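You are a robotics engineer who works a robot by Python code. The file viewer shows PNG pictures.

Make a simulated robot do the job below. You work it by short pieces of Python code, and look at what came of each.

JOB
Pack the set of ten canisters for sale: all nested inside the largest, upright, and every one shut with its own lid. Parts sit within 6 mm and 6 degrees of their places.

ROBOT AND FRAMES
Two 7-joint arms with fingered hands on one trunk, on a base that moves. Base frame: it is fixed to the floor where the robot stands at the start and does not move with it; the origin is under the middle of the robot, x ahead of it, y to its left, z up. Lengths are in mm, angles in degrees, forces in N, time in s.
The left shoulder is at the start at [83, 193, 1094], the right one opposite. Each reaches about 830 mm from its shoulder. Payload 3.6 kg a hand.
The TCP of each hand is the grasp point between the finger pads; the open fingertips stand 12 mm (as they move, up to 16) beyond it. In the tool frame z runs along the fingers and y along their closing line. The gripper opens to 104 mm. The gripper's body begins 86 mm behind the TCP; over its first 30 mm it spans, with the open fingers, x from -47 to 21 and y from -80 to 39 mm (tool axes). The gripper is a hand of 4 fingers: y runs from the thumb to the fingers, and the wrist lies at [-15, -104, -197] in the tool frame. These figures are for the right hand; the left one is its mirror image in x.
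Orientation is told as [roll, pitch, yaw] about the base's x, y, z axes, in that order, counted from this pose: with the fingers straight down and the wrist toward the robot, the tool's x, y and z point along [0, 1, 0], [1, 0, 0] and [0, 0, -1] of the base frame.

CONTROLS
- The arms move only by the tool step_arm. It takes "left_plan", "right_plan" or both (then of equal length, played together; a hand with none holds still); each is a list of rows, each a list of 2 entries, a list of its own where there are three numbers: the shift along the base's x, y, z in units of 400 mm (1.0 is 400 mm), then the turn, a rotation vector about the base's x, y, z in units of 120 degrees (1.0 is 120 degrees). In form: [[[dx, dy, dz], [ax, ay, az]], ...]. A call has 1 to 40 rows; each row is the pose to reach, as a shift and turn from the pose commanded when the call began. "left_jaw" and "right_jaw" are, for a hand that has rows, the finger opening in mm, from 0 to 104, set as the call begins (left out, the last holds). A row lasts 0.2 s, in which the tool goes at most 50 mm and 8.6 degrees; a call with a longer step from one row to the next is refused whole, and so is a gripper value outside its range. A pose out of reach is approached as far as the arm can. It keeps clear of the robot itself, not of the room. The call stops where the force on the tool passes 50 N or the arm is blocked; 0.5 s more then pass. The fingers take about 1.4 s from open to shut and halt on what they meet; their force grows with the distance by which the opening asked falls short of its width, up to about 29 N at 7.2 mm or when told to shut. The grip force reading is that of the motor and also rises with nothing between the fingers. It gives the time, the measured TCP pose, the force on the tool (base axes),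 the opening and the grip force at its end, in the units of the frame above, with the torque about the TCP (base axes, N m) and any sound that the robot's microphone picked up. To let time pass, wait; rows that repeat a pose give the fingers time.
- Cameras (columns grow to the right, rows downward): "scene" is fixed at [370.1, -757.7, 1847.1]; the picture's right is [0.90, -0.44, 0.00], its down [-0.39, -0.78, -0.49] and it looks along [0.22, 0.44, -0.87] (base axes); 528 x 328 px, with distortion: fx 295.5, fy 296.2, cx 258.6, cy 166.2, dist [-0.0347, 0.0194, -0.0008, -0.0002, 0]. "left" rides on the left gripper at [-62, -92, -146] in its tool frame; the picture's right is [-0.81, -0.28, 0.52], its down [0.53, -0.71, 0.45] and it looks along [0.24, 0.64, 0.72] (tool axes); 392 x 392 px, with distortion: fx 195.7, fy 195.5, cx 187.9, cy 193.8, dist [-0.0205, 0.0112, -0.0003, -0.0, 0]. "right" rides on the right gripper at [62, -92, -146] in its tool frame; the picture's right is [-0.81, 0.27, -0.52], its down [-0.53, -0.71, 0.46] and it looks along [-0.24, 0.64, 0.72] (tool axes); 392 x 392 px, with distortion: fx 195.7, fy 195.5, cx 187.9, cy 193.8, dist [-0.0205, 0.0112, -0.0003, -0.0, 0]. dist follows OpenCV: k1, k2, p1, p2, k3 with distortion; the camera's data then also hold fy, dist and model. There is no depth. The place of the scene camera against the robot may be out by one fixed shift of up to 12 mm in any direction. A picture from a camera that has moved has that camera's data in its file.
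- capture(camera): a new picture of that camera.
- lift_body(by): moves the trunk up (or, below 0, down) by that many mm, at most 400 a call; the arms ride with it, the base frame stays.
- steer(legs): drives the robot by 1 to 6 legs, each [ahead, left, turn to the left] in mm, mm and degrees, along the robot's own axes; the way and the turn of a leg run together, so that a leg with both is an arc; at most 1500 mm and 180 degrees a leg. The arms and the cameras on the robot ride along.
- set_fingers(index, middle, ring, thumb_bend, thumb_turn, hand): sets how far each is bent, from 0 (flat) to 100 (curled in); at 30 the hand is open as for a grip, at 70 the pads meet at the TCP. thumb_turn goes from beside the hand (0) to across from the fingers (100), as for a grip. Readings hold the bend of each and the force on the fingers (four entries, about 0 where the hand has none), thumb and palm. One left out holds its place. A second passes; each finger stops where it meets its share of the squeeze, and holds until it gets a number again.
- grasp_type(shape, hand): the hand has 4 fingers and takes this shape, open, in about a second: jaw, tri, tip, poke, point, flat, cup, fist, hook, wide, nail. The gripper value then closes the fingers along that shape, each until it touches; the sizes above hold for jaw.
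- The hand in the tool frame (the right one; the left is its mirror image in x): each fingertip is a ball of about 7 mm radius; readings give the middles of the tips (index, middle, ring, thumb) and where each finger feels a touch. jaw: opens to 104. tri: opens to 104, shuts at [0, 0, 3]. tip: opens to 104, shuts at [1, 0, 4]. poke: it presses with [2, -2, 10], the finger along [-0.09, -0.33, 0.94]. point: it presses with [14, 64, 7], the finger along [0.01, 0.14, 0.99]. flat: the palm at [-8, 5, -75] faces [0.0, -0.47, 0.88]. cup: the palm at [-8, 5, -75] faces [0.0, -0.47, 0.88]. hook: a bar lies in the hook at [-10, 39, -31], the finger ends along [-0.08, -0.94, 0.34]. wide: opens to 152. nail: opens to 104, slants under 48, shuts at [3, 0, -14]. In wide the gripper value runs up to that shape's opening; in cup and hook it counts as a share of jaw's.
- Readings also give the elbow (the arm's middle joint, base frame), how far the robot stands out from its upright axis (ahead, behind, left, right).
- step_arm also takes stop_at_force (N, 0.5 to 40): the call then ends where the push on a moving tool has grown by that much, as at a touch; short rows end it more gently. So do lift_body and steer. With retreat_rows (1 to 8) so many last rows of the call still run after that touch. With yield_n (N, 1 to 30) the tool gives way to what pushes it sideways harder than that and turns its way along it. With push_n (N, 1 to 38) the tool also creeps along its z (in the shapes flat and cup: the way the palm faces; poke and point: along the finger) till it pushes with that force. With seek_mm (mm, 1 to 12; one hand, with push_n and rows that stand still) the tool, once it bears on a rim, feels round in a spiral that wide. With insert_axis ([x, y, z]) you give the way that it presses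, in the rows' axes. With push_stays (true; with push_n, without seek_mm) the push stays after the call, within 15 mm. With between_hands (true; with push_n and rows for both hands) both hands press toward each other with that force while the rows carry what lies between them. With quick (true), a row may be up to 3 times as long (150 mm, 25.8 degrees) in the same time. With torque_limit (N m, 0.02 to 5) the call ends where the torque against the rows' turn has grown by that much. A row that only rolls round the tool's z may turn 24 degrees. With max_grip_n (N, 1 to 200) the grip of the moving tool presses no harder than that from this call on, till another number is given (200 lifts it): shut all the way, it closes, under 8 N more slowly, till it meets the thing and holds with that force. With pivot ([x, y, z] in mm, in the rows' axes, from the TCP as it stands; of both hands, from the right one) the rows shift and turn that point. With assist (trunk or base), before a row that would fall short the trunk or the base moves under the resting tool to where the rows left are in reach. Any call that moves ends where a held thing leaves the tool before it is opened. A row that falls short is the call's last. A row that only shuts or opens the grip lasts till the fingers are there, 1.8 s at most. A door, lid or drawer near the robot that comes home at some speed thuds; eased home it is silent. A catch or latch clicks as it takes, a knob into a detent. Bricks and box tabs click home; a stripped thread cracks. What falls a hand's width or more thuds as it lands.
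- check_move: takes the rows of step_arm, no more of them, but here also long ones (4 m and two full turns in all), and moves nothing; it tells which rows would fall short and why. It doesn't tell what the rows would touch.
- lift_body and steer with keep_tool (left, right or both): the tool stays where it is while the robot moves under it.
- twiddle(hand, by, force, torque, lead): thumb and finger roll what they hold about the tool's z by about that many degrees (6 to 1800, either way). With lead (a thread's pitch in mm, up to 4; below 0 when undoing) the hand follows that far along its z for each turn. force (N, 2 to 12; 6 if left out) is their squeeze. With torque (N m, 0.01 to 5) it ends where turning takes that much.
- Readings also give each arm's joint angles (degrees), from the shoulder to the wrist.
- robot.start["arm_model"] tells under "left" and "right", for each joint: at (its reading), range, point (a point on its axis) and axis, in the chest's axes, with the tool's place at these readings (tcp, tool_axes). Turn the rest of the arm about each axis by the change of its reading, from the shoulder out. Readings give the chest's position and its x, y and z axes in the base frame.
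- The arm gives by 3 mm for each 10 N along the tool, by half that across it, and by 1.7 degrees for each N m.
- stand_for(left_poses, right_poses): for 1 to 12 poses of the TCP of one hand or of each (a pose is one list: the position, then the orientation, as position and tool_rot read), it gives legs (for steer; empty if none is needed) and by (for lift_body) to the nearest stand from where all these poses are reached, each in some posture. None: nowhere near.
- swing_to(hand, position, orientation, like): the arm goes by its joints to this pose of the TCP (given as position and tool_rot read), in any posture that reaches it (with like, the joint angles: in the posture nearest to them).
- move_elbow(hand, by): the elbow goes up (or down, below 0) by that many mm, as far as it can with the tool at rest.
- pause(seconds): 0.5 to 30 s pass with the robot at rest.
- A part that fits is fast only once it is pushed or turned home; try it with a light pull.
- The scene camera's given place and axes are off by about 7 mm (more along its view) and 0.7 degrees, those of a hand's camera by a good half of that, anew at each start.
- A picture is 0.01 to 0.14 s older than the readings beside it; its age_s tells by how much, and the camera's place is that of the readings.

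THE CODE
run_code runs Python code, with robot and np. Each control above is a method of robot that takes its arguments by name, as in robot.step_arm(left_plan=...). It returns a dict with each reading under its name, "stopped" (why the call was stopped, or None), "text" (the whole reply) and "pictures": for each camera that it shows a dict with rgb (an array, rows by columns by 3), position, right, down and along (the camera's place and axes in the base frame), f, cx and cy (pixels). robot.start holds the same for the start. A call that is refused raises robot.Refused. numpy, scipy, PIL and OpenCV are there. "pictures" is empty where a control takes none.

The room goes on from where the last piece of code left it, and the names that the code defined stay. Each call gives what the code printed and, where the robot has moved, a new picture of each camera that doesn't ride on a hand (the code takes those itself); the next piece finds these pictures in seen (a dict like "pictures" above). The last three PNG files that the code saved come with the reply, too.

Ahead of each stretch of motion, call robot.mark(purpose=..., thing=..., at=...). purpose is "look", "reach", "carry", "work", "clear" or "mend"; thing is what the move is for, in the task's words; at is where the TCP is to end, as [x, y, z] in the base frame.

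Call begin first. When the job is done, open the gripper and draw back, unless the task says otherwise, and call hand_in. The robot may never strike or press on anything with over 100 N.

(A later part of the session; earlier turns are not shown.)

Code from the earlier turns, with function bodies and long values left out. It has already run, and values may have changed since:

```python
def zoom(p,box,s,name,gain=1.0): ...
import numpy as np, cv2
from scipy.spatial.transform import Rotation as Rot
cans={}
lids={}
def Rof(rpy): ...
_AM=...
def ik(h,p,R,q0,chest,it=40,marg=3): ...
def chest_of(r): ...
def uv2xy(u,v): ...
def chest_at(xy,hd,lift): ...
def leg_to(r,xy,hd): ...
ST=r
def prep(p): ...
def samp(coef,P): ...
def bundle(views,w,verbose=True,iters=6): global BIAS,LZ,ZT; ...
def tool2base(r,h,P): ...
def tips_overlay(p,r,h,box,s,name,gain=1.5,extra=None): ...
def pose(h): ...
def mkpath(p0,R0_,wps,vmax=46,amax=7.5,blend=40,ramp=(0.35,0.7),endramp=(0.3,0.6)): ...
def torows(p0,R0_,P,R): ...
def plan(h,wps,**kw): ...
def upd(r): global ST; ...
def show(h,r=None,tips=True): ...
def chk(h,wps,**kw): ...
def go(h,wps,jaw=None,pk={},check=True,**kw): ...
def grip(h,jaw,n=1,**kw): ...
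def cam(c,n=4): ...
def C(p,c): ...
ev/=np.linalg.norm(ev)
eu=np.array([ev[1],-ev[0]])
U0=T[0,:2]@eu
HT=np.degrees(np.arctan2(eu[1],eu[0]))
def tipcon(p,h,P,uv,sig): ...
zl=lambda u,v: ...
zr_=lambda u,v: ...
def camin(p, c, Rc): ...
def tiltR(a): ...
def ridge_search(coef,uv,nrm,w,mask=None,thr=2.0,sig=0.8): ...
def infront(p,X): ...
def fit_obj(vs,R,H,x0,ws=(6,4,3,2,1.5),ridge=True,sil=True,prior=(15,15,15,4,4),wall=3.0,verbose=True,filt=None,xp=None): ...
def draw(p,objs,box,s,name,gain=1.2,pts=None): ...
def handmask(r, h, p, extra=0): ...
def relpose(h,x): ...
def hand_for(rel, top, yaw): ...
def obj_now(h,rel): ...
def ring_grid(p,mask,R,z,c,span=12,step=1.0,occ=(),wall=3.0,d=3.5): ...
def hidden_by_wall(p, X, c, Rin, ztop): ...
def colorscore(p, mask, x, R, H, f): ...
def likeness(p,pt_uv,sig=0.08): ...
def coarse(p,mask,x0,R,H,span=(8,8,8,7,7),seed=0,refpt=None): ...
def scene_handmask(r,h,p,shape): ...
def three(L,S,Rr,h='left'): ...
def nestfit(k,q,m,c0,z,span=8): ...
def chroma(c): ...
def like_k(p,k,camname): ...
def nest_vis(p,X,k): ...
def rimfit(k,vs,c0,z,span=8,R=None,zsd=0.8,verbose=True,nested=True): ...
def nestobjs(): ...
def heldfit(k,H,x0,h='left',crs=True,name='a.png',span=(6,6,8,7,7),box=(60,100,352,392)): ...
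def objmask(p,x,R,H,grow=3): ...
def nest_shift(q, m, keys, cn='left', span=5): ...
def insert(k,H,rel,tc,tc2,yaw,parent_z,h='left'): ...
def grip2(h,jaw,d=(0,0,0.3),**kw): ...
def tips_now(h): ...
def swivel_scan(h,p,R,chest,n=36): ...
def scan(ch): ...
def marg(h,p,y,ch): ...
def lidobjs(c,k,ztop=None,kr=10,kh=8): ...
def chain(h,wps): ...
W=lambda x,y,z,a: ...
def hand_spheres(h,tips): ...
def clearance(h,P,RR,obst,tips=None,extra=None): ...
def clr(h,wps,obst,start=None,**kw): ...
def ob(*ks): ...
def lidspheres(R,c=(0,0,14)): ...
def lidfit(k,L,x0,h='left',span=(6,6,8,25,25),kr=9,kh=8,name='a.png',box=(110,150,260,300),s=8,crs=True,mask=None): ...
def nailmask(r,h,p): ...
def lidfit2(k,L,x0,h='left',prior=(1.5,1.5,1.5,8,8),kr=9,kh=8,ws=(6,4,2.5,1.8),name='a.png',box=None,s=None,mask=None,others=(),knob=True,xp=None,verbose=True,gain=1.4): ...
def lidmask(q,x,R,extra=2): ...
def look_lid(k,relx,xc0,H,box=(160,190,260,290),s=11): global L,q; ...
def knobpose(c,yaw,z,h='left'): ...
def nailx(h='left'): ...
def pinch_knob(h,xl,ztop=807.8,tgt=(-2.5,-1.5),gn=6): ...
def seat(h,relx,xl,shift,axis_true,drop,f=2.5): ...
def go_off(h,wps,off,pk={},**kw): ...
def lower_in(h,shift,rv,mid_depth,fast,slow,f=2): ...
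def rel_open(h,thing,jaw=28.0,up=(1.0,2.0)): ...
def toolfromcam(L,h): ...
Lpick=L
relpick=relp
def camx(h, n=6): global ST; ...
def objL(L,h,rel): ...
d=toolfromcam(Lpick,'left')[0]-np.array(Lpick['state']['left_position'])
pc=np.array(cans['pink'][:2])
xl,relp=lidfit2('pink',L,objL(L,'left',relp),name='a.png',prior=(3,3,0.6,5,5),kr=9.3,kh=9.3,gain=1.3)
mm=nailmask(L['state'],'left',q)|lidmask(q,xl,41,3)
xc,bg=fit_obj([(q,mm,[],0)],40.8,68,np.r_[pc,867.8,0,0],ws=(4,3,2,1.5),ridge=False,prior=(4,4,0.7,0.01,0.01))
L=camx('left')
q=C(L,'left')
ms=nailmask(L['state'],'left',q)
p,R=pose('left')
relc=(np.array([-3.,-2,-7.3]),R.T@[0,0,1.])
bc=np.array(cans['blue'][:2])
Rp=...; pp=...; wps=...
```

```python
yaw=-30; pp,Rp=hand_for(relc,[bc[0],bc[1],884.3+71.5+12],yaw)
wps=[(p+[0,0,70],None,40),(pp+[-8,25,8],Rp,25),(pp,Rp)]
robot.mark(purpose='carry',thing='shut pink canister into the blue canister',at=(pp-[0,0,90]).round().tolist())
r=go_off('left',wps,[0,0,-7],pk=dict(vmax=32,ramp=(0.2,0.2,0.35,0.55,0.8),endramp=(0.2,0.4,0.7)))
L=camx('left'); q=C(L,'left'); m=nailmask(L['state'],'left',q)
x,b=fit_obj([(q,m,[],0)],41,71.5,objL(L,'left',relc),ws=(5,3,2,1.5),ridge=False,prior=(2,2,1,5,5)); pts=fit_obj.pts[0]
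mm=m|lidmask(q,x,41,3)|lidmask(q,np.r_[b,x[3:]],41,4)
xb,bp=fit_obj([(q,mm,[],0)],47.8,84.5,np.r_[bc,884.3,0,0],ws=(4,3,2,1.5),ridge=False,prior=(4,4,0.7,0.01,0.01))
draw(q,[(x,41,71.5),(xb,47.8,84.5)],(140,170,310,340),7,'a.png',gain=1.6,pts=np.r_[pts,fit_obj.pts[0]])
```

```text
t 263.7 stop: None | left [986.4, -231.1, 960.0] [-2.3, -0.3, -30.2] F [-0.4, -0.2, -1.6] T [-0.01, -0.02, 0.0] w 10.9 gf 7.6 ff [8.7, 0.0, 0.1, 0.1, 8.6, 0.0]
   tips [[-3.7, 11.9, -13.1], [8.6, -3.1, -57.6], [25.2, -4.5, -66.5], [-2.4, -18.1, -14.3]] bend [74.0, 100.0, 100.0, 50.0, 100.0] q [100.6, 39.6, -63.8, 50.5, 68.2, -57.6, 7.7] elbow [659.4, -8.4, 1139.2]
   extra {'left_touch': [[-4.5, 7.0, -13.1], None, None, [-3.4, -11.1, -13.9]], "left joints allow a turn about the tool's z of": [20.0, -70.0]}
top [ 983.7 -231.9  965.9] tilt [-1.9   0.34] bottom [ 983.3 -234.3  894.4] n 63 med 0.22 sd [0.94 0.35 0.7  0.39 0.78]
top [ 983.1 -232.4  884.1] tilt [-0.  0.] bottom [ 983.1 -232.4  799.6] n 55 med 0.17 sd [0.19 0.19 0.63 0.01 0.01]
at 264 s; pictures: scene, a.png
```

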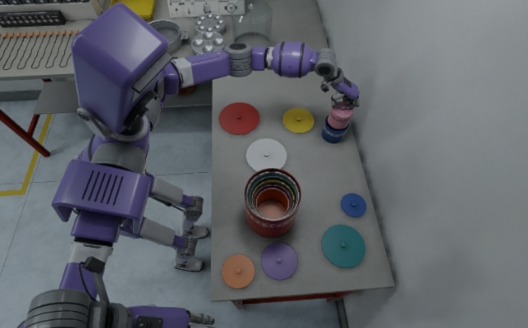

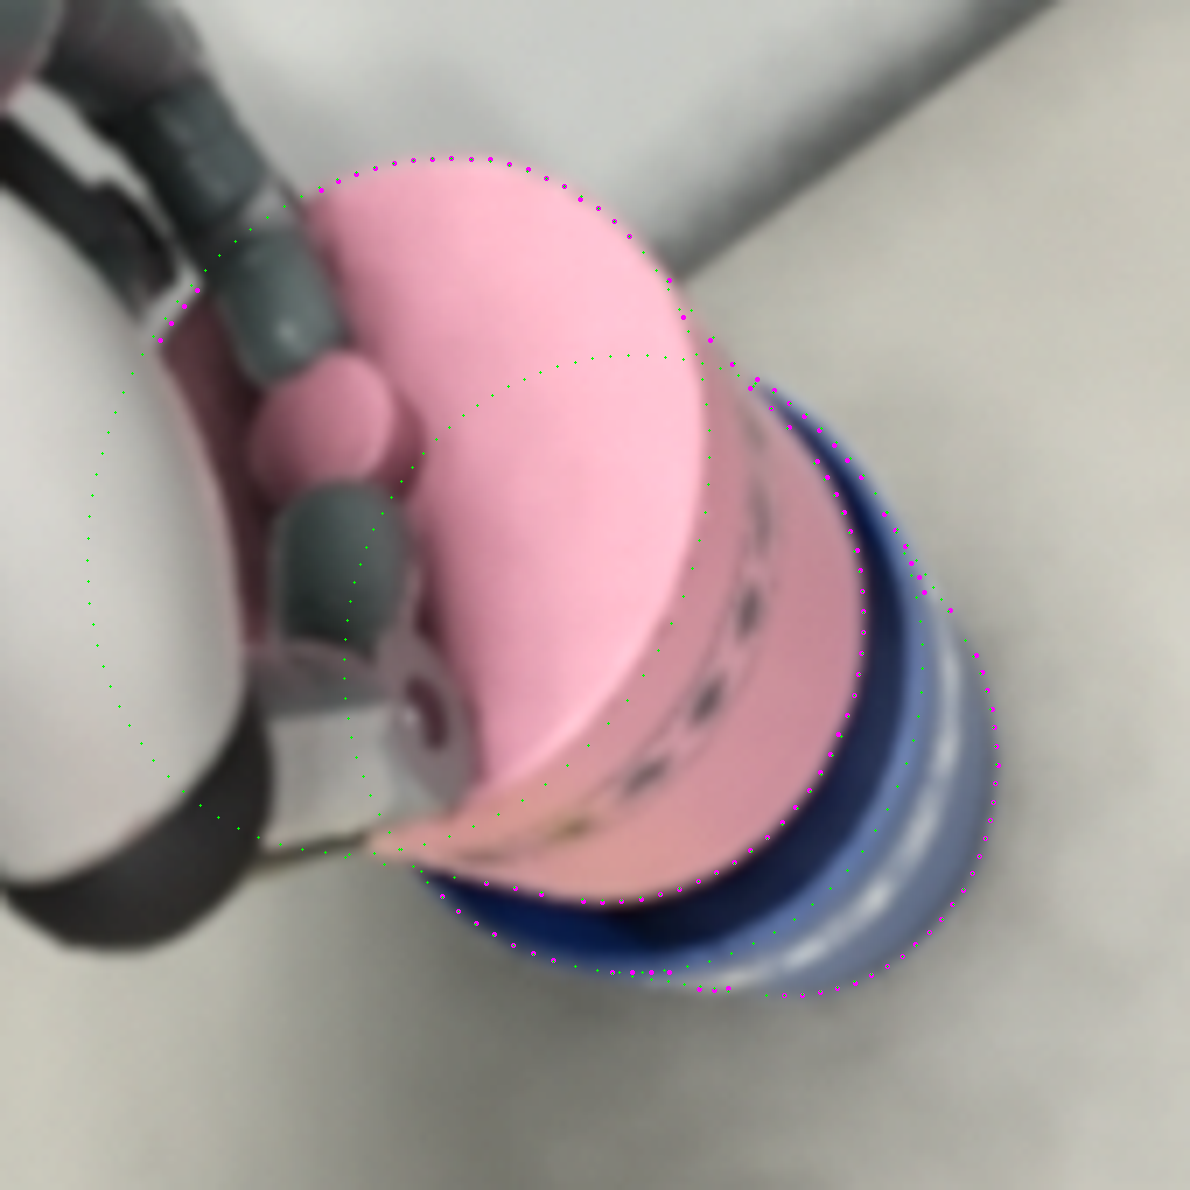

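```python
lower_in('left',(-1.3,0.2),(1.3,-1.0,0),28,78,18)
L=camx('left'); q=C(L,'left'); m=nailmask(L['state'],'left',q); x=objL(L,'left',relc); print(x)
xb=rimfit('blue',[(q,m,'left')],xb[:2],884.3,R=47.8,nested=False,span=4)
xp_=rimfit('pink',[(q,m,'left')],x[:2],x[2],nested=False,span=6)
draw(q,[(np.r_[xp_,0,0],41,1),(np.r_[xb,0,0],47.8,1)],(130,160,300,330),7,'a.png',gain=1.4)
```

```text
t 266.4 stop: None | left [985.7, -231.3, 881.4] [-0.4, -0.6, -30.1] F [0.0, 0.4, -1.4] T [-0.02, -0.04, -0.02] w 11.0 gf 6.4 ff [8.5, 0.0, 0.0, 0.0, 8.6, 0.0]
   tips [[-3.7, 11.9, -13.1], [8.6, -3.1, -57.6], [25.2, -4.5, -66.5], [-2.4, -18.1, -14.3]] bend [74.0, 100.0, 100.0, 50.0, 100.0] q [94.4, 37.5, -66.8, 46.9, 66.9, -48.0, 7.6] elbow [655.6, -17.2, 1108.8]
   extra {'left_touch': [[-3.7, 6.8, -12.8], None, None, [-3.1, -10.6, -14.2]], "left joints allow a turn about the tool's z of": [20.0, -60.0]}
t 268.1 stop: stopped in row 5 (left hand): the force on the tool changed by as much as was asked; the commanded pose now lies on the row's line, as far along as the tool got | left [985.8, -231.1, 868.0] [-0.4, -0.6, -30.1] F [-0.3, -0.2, -1.5] T [0.03, -0.07, -0.01] w 11.2 gf 7.2 ff [8.6, 0.0, 0.1, 0.0, 8.4, 0.0]
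   tips [[-4.7, 11.0, -13.3], [8.6, -3.1, -57.6], [25.2, -4.5, -66.5], [-3.1, -17.7, -13.7]] bend [74.0, 100.0, 100.0, 50.0, 100.0] q [93.4, 36.5, -66.4, 44.9, 67.1, -46.6, 6.4] elbow [653.5, -22.4, 1105.2]
   extra {'left_touch': [[-4.5, 6.8, -11.8], None, None, [-4.3, -12.1, -13.7]], "left joints allow a turn about the tool's z of": [10.0, -60.0], 'stopped in row 5 (left hand)': "the force on the tool changed by as much as was asked; the commanded pose now lies on the row's line, as far along as the tool got"}
[ 9.82423484e+02 -2.32284487e+02  8.75120497e+02  1.38437412e+00
 -8.02326885e-01]
blue [ 982.1 -232.6  884.6] grid [ 981.1 -232.9] 38.1 n 47 med 0.23
pink [ 981.4 -232.5  876.2] grid [ 982.4 -232.8] 50.6 n 58 med 0.15
at 268 s; pictures: scene, a.png
```

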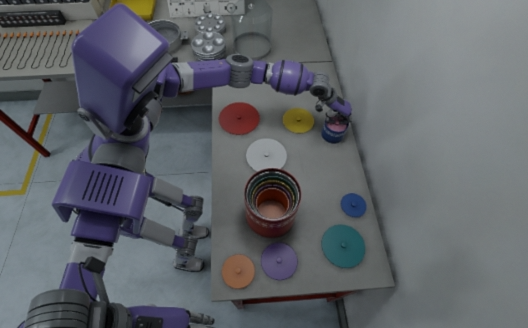

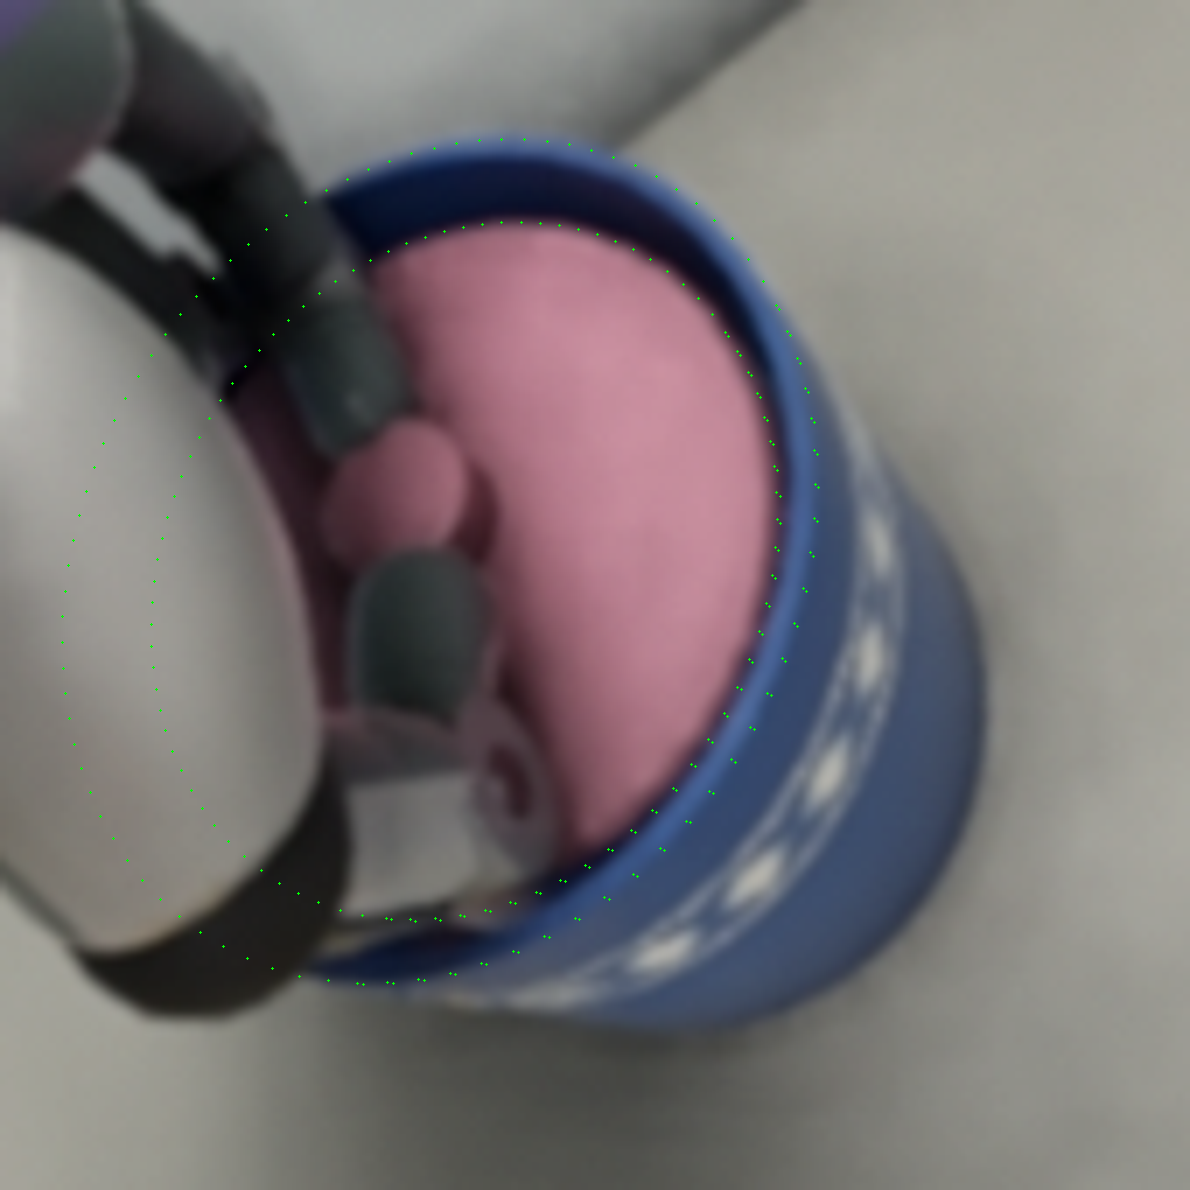

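```python
cans['blue'][0],cans['blue'][1]=982.6,-232.5
print({k:v for k,v in ST.items() if not k.startswith(('left','right')) and k not in('pictures','text')})
print(ST['right_position'],ST['right_tool_rot'],ST['right_joint angles'],ST['right_elbow'])
print(_AM['left']['rg'],_AM['right']['rg'])
```

```text
(xy, hd, lift)
(r, xy, hd)
(u, v)
(h, wps)
(x, y, z, a)
{'stopped': "stopped in row 5 (left hand): the force on the tool changed by as much as was asked; the commanded pose now lies on the row's line, as far along as the tool got", 'time': 268.1, 'trunk travel left (down, up)': [-427.0, 109.0], 'robot x, y, heading': [206.2, -179.2, -29.1], 'stands out': [763.0, 260.0, 436.0, 565.0], 'chest position': [243.7, -203.4, 1203.4], 'chest axes': [[0.786, -0.4386, -0.4357], [0.4872, 0.8733, 0.0], [0.3805, -0.2123, 0.9001]], 'stopped in row 5 (left hand)': "the force on the tool changed by as much as was asked; the commanded pose now lies on the row's line, as far along as the tool got"}
[248.1, -686.3, 1218.0] [0.2, 0.1, -29.1] [4.7, 78.9, 84.3, 120.5, 98.5, -115.1, 21.7] [6.9, -649.8, 1163.5]
[[ -66.  170.]
 [ -23.  147.]
 [-147.  147.]
 [   2.  144.]
 [-164.  164.]
 [-115.  115.]
 [-172.  172.]] [[ -66.  170.]
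 [ -23.  147.]
 [-147.  147.]
 [   2.  144.]
 [-164.  164.]
 [-115.  115.]
 [-172.  172.]]
at 268 s; pictures: none, as the robot has not moved
```

```python
xy=np.array([206.2,-179.2]); print('stand B u,v',xy@eu-U0,xy@ev,'HT',HT)
print(chest_at(xy,-29.1,100)[0],chest_of(ST)[0])
import time
qL=np.array([85,30,-65,60,80,-55,-20.]); qR=np.array([60,60,70,90,-80,-55,20.])
def okpose(h,xy_,zs,yaw,chest,q0):
    q=q0; mg=1e9
    for z in zs:
        p,R=knobpose(xy_,yaw,z,h); q,e,a,pts=ik(h,p,R,q,chest,it=30)
        if e>1 or a>0.5: return -1,q
        rg=_AM[h]['rg']; mg=min(mg,np.minimum(q-rg[:,0],rg[:,1]-q).min())
    return mg,q
def best(h,xy_,zs,yaws,chest):
    o=[]
    for y in yaws:
        m_=max(okpose(h,xy_,zs,y,chest,q0)[0] for q0 in ((qL,) if h=='left' else (qR,np.array([60,40,60,90,60,-60,0.]))))
        if m_>0: o.append((y,int(m_)))
    return o
N=(582,-442)
t0=time.time()
for (u,v,dh,lift) in ((-170,-60,0,100),(-170,-120,-10,100),(-170,-90,-5,80),(-170,-60,-10,80)):
    ch=chest_at(uv2xy(u,v),HT+dh,lift); print('stand',u,v,dh,lift,uv2xy(u,v).round())
    print('  L bluelid',best('left',lids['blue'],(850,800),(-100,-80,-60,-40),ch),' bluecan',best('left',cans['blue'],(1000,880),(-60,-40,-20),ch),' nest',best('left',N,(1085,900),(-120,-100,-80,-60),ch))
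    print('  R bluelid',best('right',lids['blue'],(850,800),(-20,0,20,40),ch),' bluecan',best('right',cans['blue'],(1000,880),(0,20,40,60),ch),' nest',best('right',N,(1085,900),(0,20,40,60,80),ch))
    print(time.time()-t0)
```

```text
stand B u,v -227.2195412375957 -91.6331341807966 HT -21.3943175293834
[ 248.67440416 -203.6420742  1304.7       ] [ 243.7 -203.4 1203.4]
stand -170 -60 0 100 [ 271. -171.]
  L bluelid []  bluecan [(-60, 24), (-40, 45), (-20, 49)]  nest [(-120, 35), (-100, 33), (-80, 27), (-60, 25)]
  R bluelid []  bluecan []  nest [(20, 3), (40, 10), (60, 18), (80, 26)]
1.8168318271636963
stand -170 -120 -10 100 [ 249. -226.]
  L bluelid []  bluecan [(-60, 38), (-40, 54), (-20, 57)]  nest [(-120, 25), (-100, 17), (-80, 11), (-60, 8)]
  R bluelid []  bluecan []  nest [(0, 7), (20, 11), (40, 17), (60, 25), (80, 31)]
3.4267590045928955
stand -170 -90 -5 80 [ 260. -199.]
  L bluelid []  bluecan [(-60, 39), (-40, 54), (-20, 52)]  nest [(-120, 33), (-100, 25), (-80, 19), (-60, 16)]
  R bluelid []  bluecan []  nest [(20, 6), (40, 13), (60, 21), (80, 29)]
5.106435060501099
stand -170 -60 -10 80 [ 271. -171.]
  L bluelid []  bluecan [(-60, 51), (-40, 58), (-20, 50)]  nest [(-120, 33), (-100, 25), (-80, 19), (-60, 17)]
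  R bluelid []  bluecan []  nest [(0, 5), (20, 10), (40, 17), (60, 26), (80, 29)]
6.763820171356201
at 268 s; pictures: none, as the robot has not moved
```

```python
for (u,v,dh,lift) in ((-170,-60,0,0),(-170,-60,-10,0),(-170,-120,-10,0),(-170,-90,-5,-20),(-170,-120,-10,-40),(-150,-100,-10,0)):
    ch=chest_at(uv2xy(u,v),HT+dh,lift); print('stand',u,v,dh,lift,uv2xy(u,v).round())
    print('  L bluelid',best('left',lids['blue'],(850,800),(-100,-80,-60,-40),ch),' bluecan',best('left',cans['blue'],(1000,880),(-60,-40,-20),ch),' nest',best('left',N,(1085,900),(-120,-100,-80,-60),ch))
    print('  L yellow',best('left',lids['yellow'],(850,800),(-80,-60,-40),ch),' white',best('left',lids['white'],(850,800),(-110,-90,-70),ch),' red',best('left',lids['red'],(850,800),(-110,-90,-70),ch))
    print('  R orange',best('right',lids['orange'],(850,800),(0,20,40,60),ch),' purple',best('right',lids['purple'],(850,800),(-20,0,20,40),ch),' teal',best('right',lids['teal'],(850,800),(-20,0,20,40),ch),' nest',best('right',N,(1030,910),(0,20,40,60,80),ch))
```

```text
stand -170 -60 0 0 [ 271. -171.]
  L bluelid []  bluecan [(-60, 47), (-40, 49), (-20, 44)]  nest [(-120, 34), (-100, 35), (-80, 30), (-60, 27)]
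  L yellow [(-80, 54), (-60, 55), (-40, 46)]  white [(-110, 29), (-90, 21), (-70, 14)]  red [(-110, 25), (-90, 20), (-70, 13)]
  R orange [(0, 4), (20, 11), (40, 17), (60, 22)]  purple [(-20, 13), (0, 19), (20, 27), (40, 35)]  teal [(-20, 41), (0, 43), (20, 42), (40, 28)]  nest [(20, 3), (40, 10), (60, 18), (80, 26)]
stand -170 -60 -10 0 [ 271. -171.]
  L bluelid [(-40, 9)]  bluecan [(-60, 48), (-40, 49), (-20, 42)]  nest [(-120, 35), (-100, 27), (-80, 22), (-60, 20)]
  L yellow [(-80, 58), (-60, 48), (-40, 40)]  white [(-110, 22), (-90, 15), (-70, 8)]  red [(-110, 23), (-90, 18), (-70, 12)]
  R orange [(0, 6), (20, 13), (40, 20), (60, 26)]  purple [(-20, 19), (0, 24), (20, 32), (40, 37)]  teal [(-20, 36), (0, 38), (20, 33)]  nest [(0, 5), (20, 10), (40, 18), (60, 26), (80, 28)]
stand -170 -120 -10 0 [ 249. -226.]
  L bluelid [(-60, 30), (-40, 31)]  bluecan [(-60, 46), (-40, 50), (-20, 46)]  nest [(-120, 28), (-100, 20), (-80, 14), (-60, 11)]
  L yellow [(-80, 53), (-60, 56), (-40, 47)]  white [(-110, 25), (-90, 18), (-70, 11)]  red [(-110, 27), (-90, 24), (-70, 19)]
  R orange [(20, 5), (40, 11), (60, 18)]  purple [(-20, 15), (0, 19), (20, 26), (40, 34)]  teal [(-20, 32), (0, 35), (20, 35)]  nest [(0, 7), (20, 11), (40, 17), (60, 26), (80, 30)]
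stand -170 -90 -5 -20 [ 260. -199.]
  L bluelid [(-40, 13)]  bluecan [(-60, 44), (-40, 47), (-20, 42)]  nest [(-120, 35), (-100, 27), (-80, 21), (-60, 19)]
  L yellow [(-80, 53), (-60, 53), (-40, 44)]  white [(-110, 25), (-90, 17), (-70, 10)]  red [(-110, 27), (-90, 22), (-70, 15)]
  R orange [(20, 5), (40, 12), (60, 17)]  purple [(-20, 11), (0, 17), (20, 24), (40, 32)]  teal [(-20, 39), (0, 42), (20, 41), (40, 29)]  nest [(0, 3), (20, 7), (40, 14), (60, 22), (80, 29)]
stand -170 -120 -10 -40 [ 249. -226.]
  L bluelid [(-80, 9), (-60, 34), (-40, 35)]  bluecan [(-60, 42), (-40, 45), (-20, 41)]  nest [(-120, 26), (-100, 18), (-80, 13), (-60, 10)]
  L yellow [(-80, 52), (-60, 53), (-40, 44)]  white [(-110, 22), (-90, 14), (-70, 7)]  red [(-110, 30), (-90, 25), (-70, 19)]
  R orange [(40, 8), (60, 14)]  purple [(-20, 11), (0, 15), (20, 22), (40, 31)]  teal [(-20, 34), (0, 38), (20, 38), (40, 24)]  nest [(0, 7), (20, 11), (40, 18), (60, 26), (80, 29)]
stand -150 -100 -10 0 [ 275. -215.]
  L bluelid [(-80, 15), (-60, 32), (-40, 32)]  bluecan [(-60, 47), (-40, 50), (-20, 44)]  nest [(-120, 26), (-100, 18), (-80, 13), (-60, 11)]
  L yellow [(-80, 52), (-60, 49), (-40, 40)]  white [(-110, 20), (-90, 13), (-70, 6)]  red [(-110, 27), (-90, 23), (-70, 17)]
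  R orange [(20, 5), (40, 11), (60, 17)]  purple [(-20, 12), (0, 17), (20, 24), (40, 32)]  teal [(-20, 35), (0, 38), (20, 39), (40, 28)]  nest [(20, 6), (40, 13), (60, 21), (80, 29)]
at 268 s; pictures: none, as the robot has not moved
```

```python
def asnow(xyC,hC):
    x0_,y0_,h0=ST['robot x, y, heading']; Rz=Rot.from_euler('z',h0-hC,degrees=True).as_matrix()
    def T(x,y,z,a): 
        p=Rz@(np.array([x,y,z])-np.r_[xyC,0])+[x0_,y0_,0]; return (p,[0,0,a+h0-hC])
    return T
xyC=uv2xy(-172,-112); hC=HT-11.5; print(xyC,hC,leg_to(ST,xyC,hC)); T=asnow(xyC,hC)
def ch_(h,wps): return chain(h,wps)[:330]
up=W(986,-231,960,-30)
print('L blue lid',ch_('left',[up,T(900,-480,920,-50),T(880,-543,850,-50),T(880,-543,798,-50)]))
print('L blue can',ch_('left',[up,T(984,-232,950,-45),T(984,-232,878,-45),T(984,-232,1000,-45)]))
for y in (-80,-100,-110): print('L nest',y,ch_('left',[up,T(900,-280,1050,-60),T(750,-370,1085,-80),T(583,-442,1085,y),T(583,-442,990,y),T(583,-442,898,y)]))
print('L yellow',ch_('left',[up,T(885,-107,850,-60),T(885,-107,798,-60),T(800,-250,1010,-80),T(583,-442,1010,-100),T(583,-442,940,-100)]))
print('L white',ch_('left',[up,T(800,-200,950,-80),T(680,-209,850,-105),T(680,-209,798,-105),T(680,-250,1010,-100),T(583,-442,1010,-100)]))
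print('L red',ch_('left',[up,T(800,-100,950,-80),T(654,14,850,-105),T(654,14,798,-105),T(680,-100,950,-100),T(680,-250,1010,-100),T(583,-442,1010,-100)]))
for y in (30,45,60): print('R orange',y,ch_('right',[T(350,-680,1050,0),T(394,-574,850,y),T(394,-574,798,y),T(420,-574,1010,y),T(583,-442,1010,50),T(583,-442,912,50)]))
for y in (0,20,40): print('R purple',y,ch_('right',[T(450,-680,1050,0),T(532,-604,850,y),T(532,-604,798,y),T(532,-604,1010,y),T(583,-442,1010,50),T(583,-442,925,50)]))
for y in (0,20): print('R teal',y,ch_('right',[T(600,-680,1050,0),T(760,-655,850,y),T(760,-655,798,y),T(730,-620,1010,y),T(583,-442,1010,50),T(583,-442,950,50)]))
```

```text
[ 250.18495724 -218.30665537] -32.8943175293834 [57.85391570374626, -10.87187343678093, -3.794317529383399]
L blue lid every row is in reach
L blue can every row is in reach
L nest -80 every row is in reach
L nest -100 every row is in reach
L nest -110 every row is in reach
L yellow every row is in reach
L white every row is in reach
L red every row is in reach
R orange 30 every row is in reach
R orange 45 every row is in reach
R orange 60 every row is in reach
R purple 0 every row is in reach
R purple 20 every row is in reach
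R purple 40 every row is in reach
R teal 0 right hand would fall short: row 2, 3, 4 (row 2: joint 1, 2 at its end (1 is at the shoulder); short by 52.0 mm and 0.0 degrees; another posture of the arm reaches the last pose; with assist the robot looks for a place from which the rows are in reach)
R teal 20 right hand would fall short: row 2, 3, 4 (row 2: joint 1, 2 at its end (1 is at the shoulder); short by 60.0 mm and 4.0 degrees; another posture of the arm reaches the last pose; with assist the robot looks for a place from which the rows are in reach)
at 268 s; pictures: scene
```

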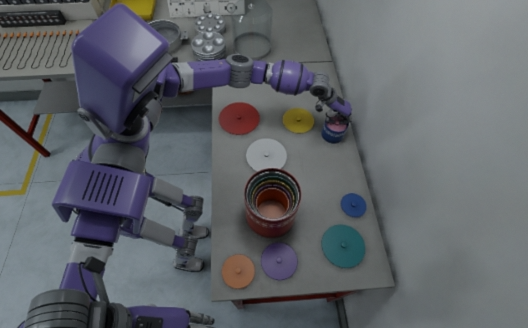

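```python
pre=[T(350,-680,1050,0),T(394,-574,850,45),T(420,-574,1010,45),T(583,-442,1010,50),T(532,-604,1010,30),T(532,-604,850,30),T(532,-604,1010,30),T(583,-442,1010,50)]
for y in (-20,0,20): print('R teal',y,ch_('right',pre+[T(720,-620,1010,y),T(760,-655,850,y),T(760,-655,798,y),T(730,-620,1010,y),T(583,-442,1010,50),T(583,-442,950,50)]))
for y in (-80,-70,-60): print('L teal',y,ch_('left',[up,T(760,-600,1000,y),T(760,-655,850,y),T(760,-655,798,y)]))
```

```text
R teal -20 every row is in reach
R teal 0 every row is in reach
R teal 20 every row is in reach
L teal -80 left hand would fall short: row 4 (row 4: the arm is stretched; short by 17.0 mm and 0.0 degrees; the last pose is in reach with the trunk moved by -150.0 mm; with assist the robot looks for a place from which the rows are in reach)
L teal -70 every row is in reach
L teal -60 every row is in reach
at 268 s; pictures: scene
```

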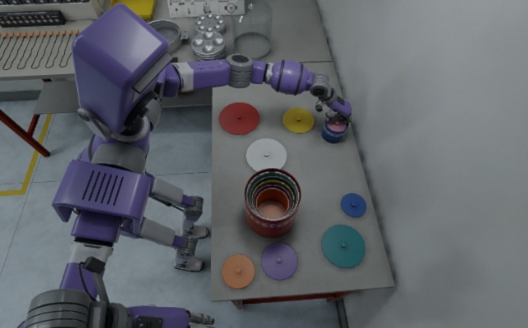

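```python
rel_open('left','pink canister in the blue canister',jaw=19.0,up=(0.5,3.0))
p,R=pose('left')
pk_,Rk=knobpose(lids['blue'],-50,850)
pT=T(pk_[0],pk_[1],850,-50)
wps=[(p+[0,0,50],None,25),(pT[0]+[25,50,50],[0,0,-42],60),(pT[0],pT[1])]
clr('left',wps,ob('red','blue'),extra=nailx()); print(chk('left',wps),pT)
L=camx('left',4); q=C(L,'left'); m=nailmask(L['state'],'left',q)
xb=rimfit('blue',[(q,m,'left')],xb[:2],884.3,R=47.8,nested=False,span=4)
xp_=rimfit('pink',[(q,m,'left')],xb[:2],874.8,nested=False,span=6)
robot.mark(purpose='reach',thing='blue lid',at=[round(pk_[0]),round(pk_[1]),801])
r=go('left',wps,jaw=24,pk=dict(vmax=44,ramp=(0.3,0.6),endramp=(0.3,0.6)))
```

```text
t 269.6 stop: None | left [985.7, -230.9, 870.2] [-0.4, -0.6, -30.1] F [0.7, -0.2, -0.2] T [0.0, 0.03, -0.01] w 19.7 gf 0.1 ff [0.0, 0.0, 0.0, 0.0, 0.0, 0.0]
   tips [[-4.1, 15.4, -12.7], [8.6, -3.1, -57.6], [24.8, -5.3, -65.2], [-2.8, -20.8, -14.1]] bend [73.0, 100.0, 100.0, 50.0, 100.0] q [93.6, 36.6, -66.3, 45.1, 67.0, -46.9, 6.5] elbow [653.7, -22.2, 1105.0]
   extra {"left joints allow a turn about the tool's z of": [10.0, -60.0]}
clearance {'red': (52.0, 34, [-62.0, -92.0, -146.0]), 'blue': (-3.8, 0, [-4.0, 15.0, -13.0])}
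every row is in reach (array([ 857.41697134, -461.20454397,  850.        ]), [0, 0, np.float64(-46.205682470616594)])
blue [ 976.7 -232.3  884.4] grid [ 978.6 -231.6] 37.7 n 55 med 0.38
pink [ 981.4 -231.6  874.7] grid [ 981.2 -231.8] 52.3 n 61 med 0.17
t 272.0 stop: None | left [857.4, -460.8, 850.2] [-0.3, 0.2, -46.1] F [0.4, -0.4, 0.8] T [-0.01, 0.0, 0.0] w 24.6 gf 0.0 ff [0.0, 0.1, 0.0, 0.0, 0.1, 0.1]
   tips [[-2.0, 20.1, -14.1], [7.9, -4.0, -46.8], [24.8, -6.9, -54.5], [-2.0, -20.5, -15.2]] bend [71.0, 93.0, 95.0, 50.0, 100.0] q [94.1, 14.2, -73.0, 47.0, 56.2, -48.4, 18.6] elbow [630.2, -142.1, 1090.5]
   extra {"left joints allow a turn about the tool's z of": [20.0, -50.0]}
at 272 s; pictures: scene
```

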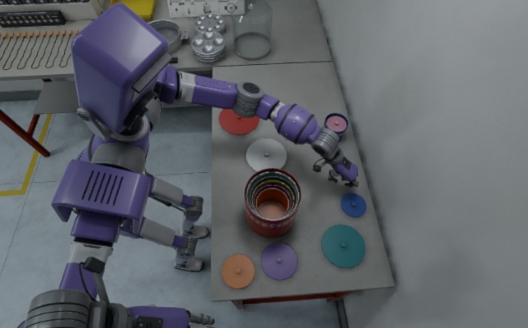

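```python
print(ST['robot x, y, heading'],leg_to(ST,xyC,hC))
r=upd(robot.steer(legs=[leg_to(ST,xyC,hC)])); show('left'); print(ST['robot x, y, heading'],ST['chest position'],ST['right_position'],ST['right_tool_rot'])
L=camx('left'); q=C(L,'left')
x,rr=lidfit2('blue',L,np.r_[lids['blue'][:2],807.8,0,0],name='a.png',prior=(6,6,0.5,0.01,0.01),kr=9.3,kh=9.3,gain=1.6,ws=(8,6,4,2.5,1.8))
```

```text
[206.2, -179.2, -29.1] [57.85391570374626, -10.87187343678093, -3.794317529383399]
t 273.5 stop: None | left [882.1, -543.2, 850.6] [-0.2, 0.2, -50.1] F [0.1, 0.8, -0.7] T [0.0, -0.03, 0.01] w 24.6 gf 0.1 ff [0.0, 0.0, 0.0, 0.1, 0.0, 0.0]
   tips [[-2.0, 20.1, -14.1], [7.9, -4.0, -46.8], [24.8, -6.9, -54.5], [-2.0, -20.5, -15.2]] bend [71.0, 93.0, 95.0, 50.0, 100.0] q [94.1, 14.4, -72.9, 47.2, 56.2, -48.4, 18.6] elbow [678.1, -208.6, 1093.1]
[248.5, -221.3, -33.0] [287.5, -244.8, 1204.8] [257.9, -727.1, 1218.6] [0.1, 0.0, -33.1]
blue lid [ 878.4 -542.6  807.5    0.     0. ] n 132 med 0.17 sd [0.15 0.13 0.34 0.01 0.01] rel [-2.3 -2.4 43.5] [-0.003 -0.003 -1.   ]
at 274 s; pictures: scene, a.png
```

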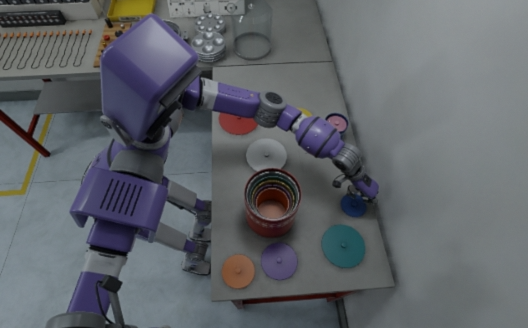

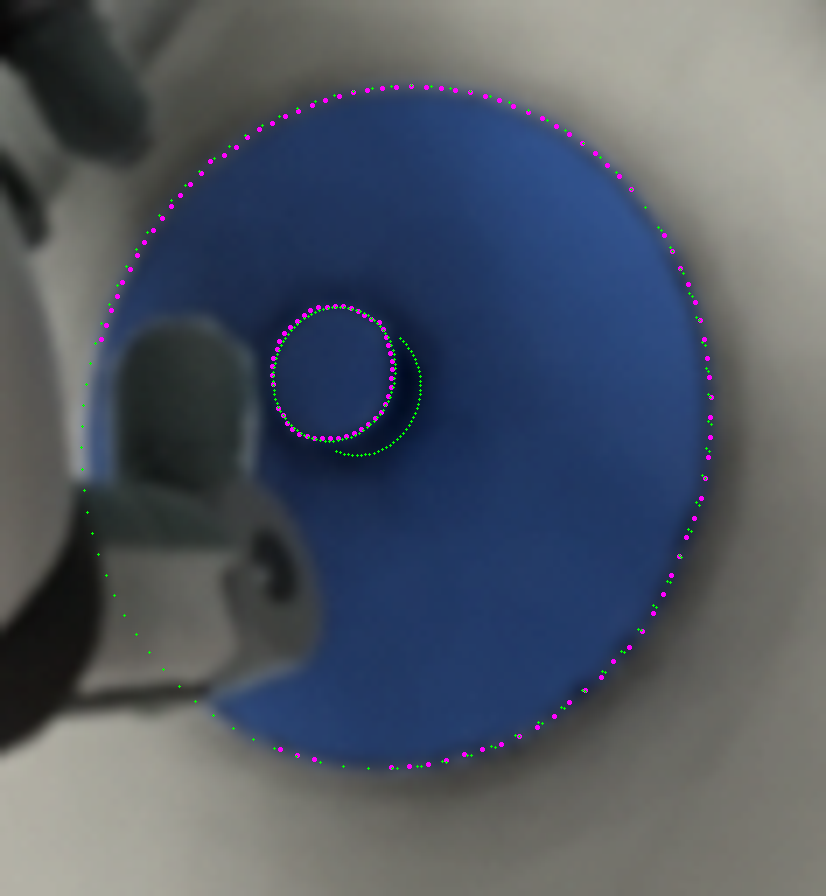

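```python
pinch_knob('left',x,gn=8,tgt=(-2.7,-0.8))
L=camx('left'); q=C(L,'left')
xl,relb=lidfit2('blue',L,np.r_[x[:3],0,0],name='a.png',prior=(3,3,1,3,3),kr=9.3,kh=9.3,gain=1.8); Lpick=L; relpick=relb
```

```text
t 274.8 stop: None | left [881.7, -542.0, 805.8] [-0.3, 0.2, -50.1] F [0.2, -0.7, -0.7] T [-0.01, 0.01, 0.01] w 24.6 gf 0.0 ff [0.1, 0.1, 0.0, 0.0, 0.0, 0.1]
   tips [[-2.0, 20.1, -14.1], [7.9, -4.0, -46.8], [24.8, -6.9, -54.5], [-2.0, -20.5, -15.2]] bend [71.0, 93.0, 95.0, 50.0, 100.0] q [90.6, 11.3, -72.4, 40.0, 56.1, -42.8, 15.0] elbow [664.8, -221.0, 1072.0]
   extra {"left joints allow a turn about the tool's z of": [10.0, -50.0]}
t 276.1 stop: stopped in row 4 (left hand): the force on the tool changed by as much as was asked; the commanded pose now lies on the row's line, as far along as the tool got | left [881.8, -540.9, 801.3] [-0.3, 0.1, -50.1] F [-0.8, -0.9, 2.0] T [-0.01, 0.01, 0.0] w 23.8 gf 0.1 ff [1.4, 0.0, 0.0, 0.0, 0.2, 0.1]
   extra {'left_touch': [[-5.8, 14.8, -7.2], None, None, None], "left joints allow a turn about the tool's z of": [10.0, -50.0], 'stopped in row 4 (left hand)': "the force on the tool changed by as much as was asked; the commanded pose now lies on the row's line, as far along as the tool got"}
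t 277.8 stop: None | left [881.2, -540.5, 800.1] [-0.3, 0.1, -50.1] F [0.0, 1.9, 2.7] T [-0.05, 0.0, 0.0] w 14.1 gf 8.1 ff [9.8, 0.0, 0.0, 0.1, 9.5, 0.1]
   tips [[-3.5, 12.6, -14.2], [7.6, -3.5, -55.3], [24.7, -6.0, -62.9], [-3.5, -14.6, -14.5]] bend [74.0, 98.0, 100.0, 50.0, 100.0] q [90.1, 10.6, -72.1, 38.5, 56.2, -41.8, 14.0] elbow [662.5, -222.4, 1071.0]
   extra {'left_mean force': [-0.52, 0.74, 2.56], 'left_touch': [[-3.5, 9.9, -12.1], None, None, [-3.1, -10.0, -14.7]], 'right_mean force': [0.1, 0.14, -0.17], "left joints allow a turn about the tool's z of": [10.0, -50.0]}
blue lid [ 8.780e+02 -5.434e+02  8.077e+02  8.000e-01  5.000e-01] n 95 med 0.16 sd [0.24 0.16 0.51 0.59 0.64] rel [-3.3  0.5 -7.5] [-0.007  0.015 -1.   ]
at 278 s; pictures: scene, a.png
```

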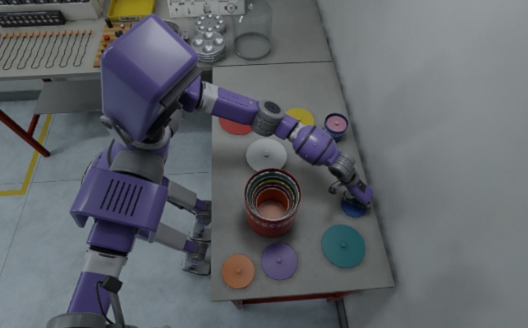

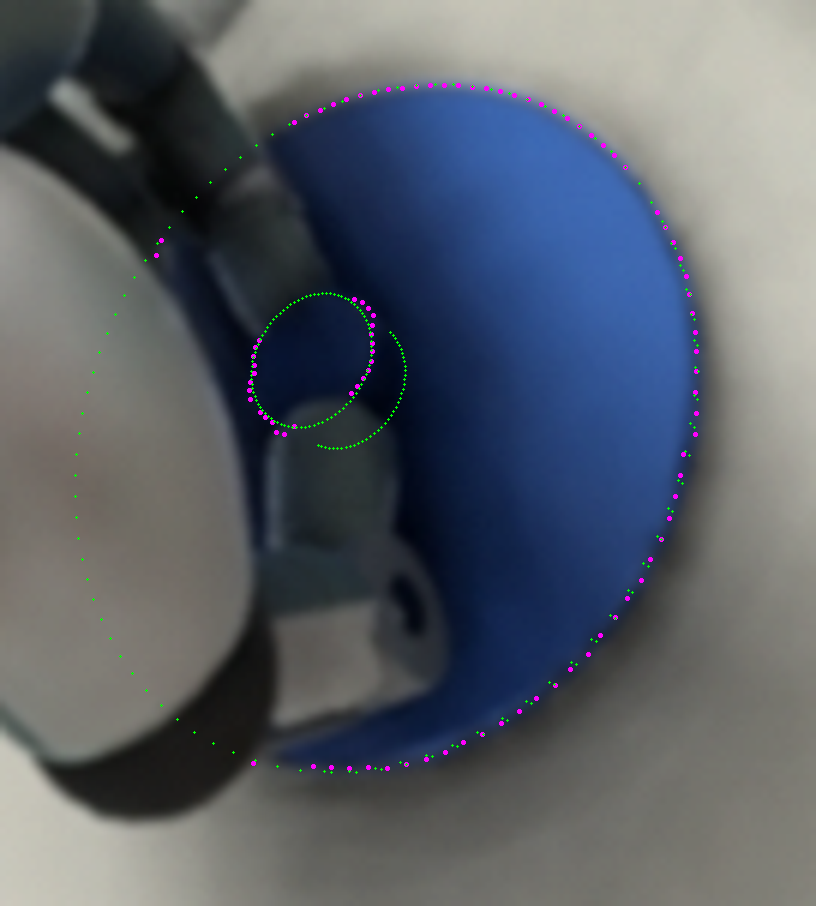

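```python
S=cam('scene',8); qs=C(S,'scene')
xb=rimfit('blue',[(qs,None,'scene')],[980,-232.3],884.3,R=47.8,nested=False,span=6,zsd=0.2)
xp_=rimfit('pink',[(qs,None,'scene')],[981,-232],874.8,nested=False,span=6,zsd=0.2)
draw(qs,[(np.r_[xb,0,0],47.8,84),(np.r_[xp_,0,0],41,1)],(315,105,360,150),20,'a.png',gain=1.5)
```

```text
blue [ 987.  -225.3  884.3] grid [ 987.  -225.3] 2.5 n 0 med None
pink [ 983.4 -232.6  874.8] grid [ 984.5 -231.5] 35.3 n 120 med 0.1
at 278 s; pictures: a.png
```

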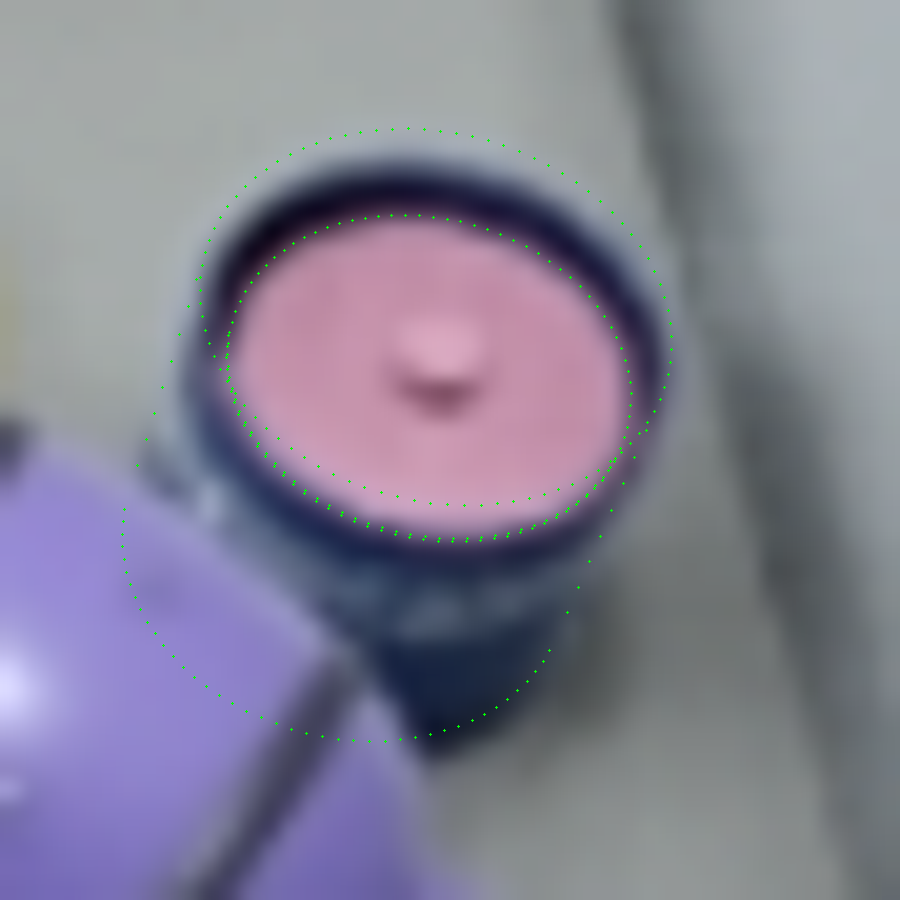

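```python
p,R=pose('left'); relb=(relpick[0],np.array([-0.01,0.015,-1])/np.linalg.norm([0.01,0.015,1]))
bc=np.array([982.3,-232.3]); pp,Rp=hand_for(relb,[bc[0],bc[1],899.5],-58)
wps=[(p+[0,0,22],None,10),(p+[6,20,105],R,60),(pp+[0,0,24],Rp,24),(pp,Rp)]
clr('left',wps,ob('red','blue'),extra=np.r_[nailx(),lidspheres(48,(-3,-2,-4))])
robot.mark(purpose='carry',thing='blue lid onto the blue canister',at=(pp-[0,0,12]).round().tolist())
r=go('left',wps,pk=dict(vmax=40,ramp=(0.2,0.25,0.45,0.7),endramp=(0.2,0.4,0.7)))
L=camx('left'); q=C(L,'left')
xl,relb=lidfit2('blue',L,objL(L,'left',relb),name='a.png',prior=(3,3,0.6,5,5),kr=9.3,kh=9.3,gain=1.6)
mm=nailmask(L['state'],'left',q)|lidmask(q,xl,48,3)
xc,bg=fit_obj([(q,mm,[],0)],47.8,84.5,np.r_[bc,884.3,0,0],ws=(6,4,3,2,1.5),ridge=False,prior=(4,4,0.7,0.01,0.01))
draw(q,[(xc,47.8,84.5),(xl,48,3)],(130,160,300,330),7,'b.png',gain=1.7,pts=fit_obj.pts[0]); print('offset',(xl[:3]-xc[:3]).round(1))
```

```text
clearance {'red': (89.9, 4, [-62.0, -92.0, -146.0]), 'blue': (6.9, 43, [14.0, -43.0, -4.0])}
t 281.3 stop: None | left [986.3, -229.9, 891.1] [-0.1, -1.1, -58.0] F [0.1, 1.2, -0.6] T [-0.01, -0.05, -0.03] w 13.7 gf 4.3 ff [3.9, 0.1, 0.0, 0.1, 3.9, 0.0]
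   tips [[-3.5, 12.6, -14.2], [7.6, -3.3, -54.6], [25.9, -5.4, -62.6], [-2.8, -16.0, -14.9]] bend [73.0, 98.0, 100.0, 50.0, 100.0] q [84.7, 54.8, -56.8, 61.3, 89.5, -53.3, -29.5] elbow [689.2, 7.0, 1107.4]
   extra {'left_touch': [[-4.4, 8.2, -14.3], None, None, [-3.2, -9.6, -15.5]], "left joints allow a turn about the tool's z of": [30.0, -130.0]}
blue lid [ 9.817e+02 -2.319e+02  8.981e+02  1.200e+00 -8.000e-01] n 95 med 0.17 sd [0.23 0.17 0.42 0.53 0.69] rel [-4.2 -0.1 -7.2] [-0.024  0.029 -0.999]
top [ 981.6 -232.   884.3] tilt [0. 0.] bottom [ 981.6 -232.   799.8] n 41 med 0.19 sd [0.21 0.23 0.68 0.01 0.01]
offset [ 0.1  0.1 13.8]
at 281 s; pictures: scene, a.png, b.png
```

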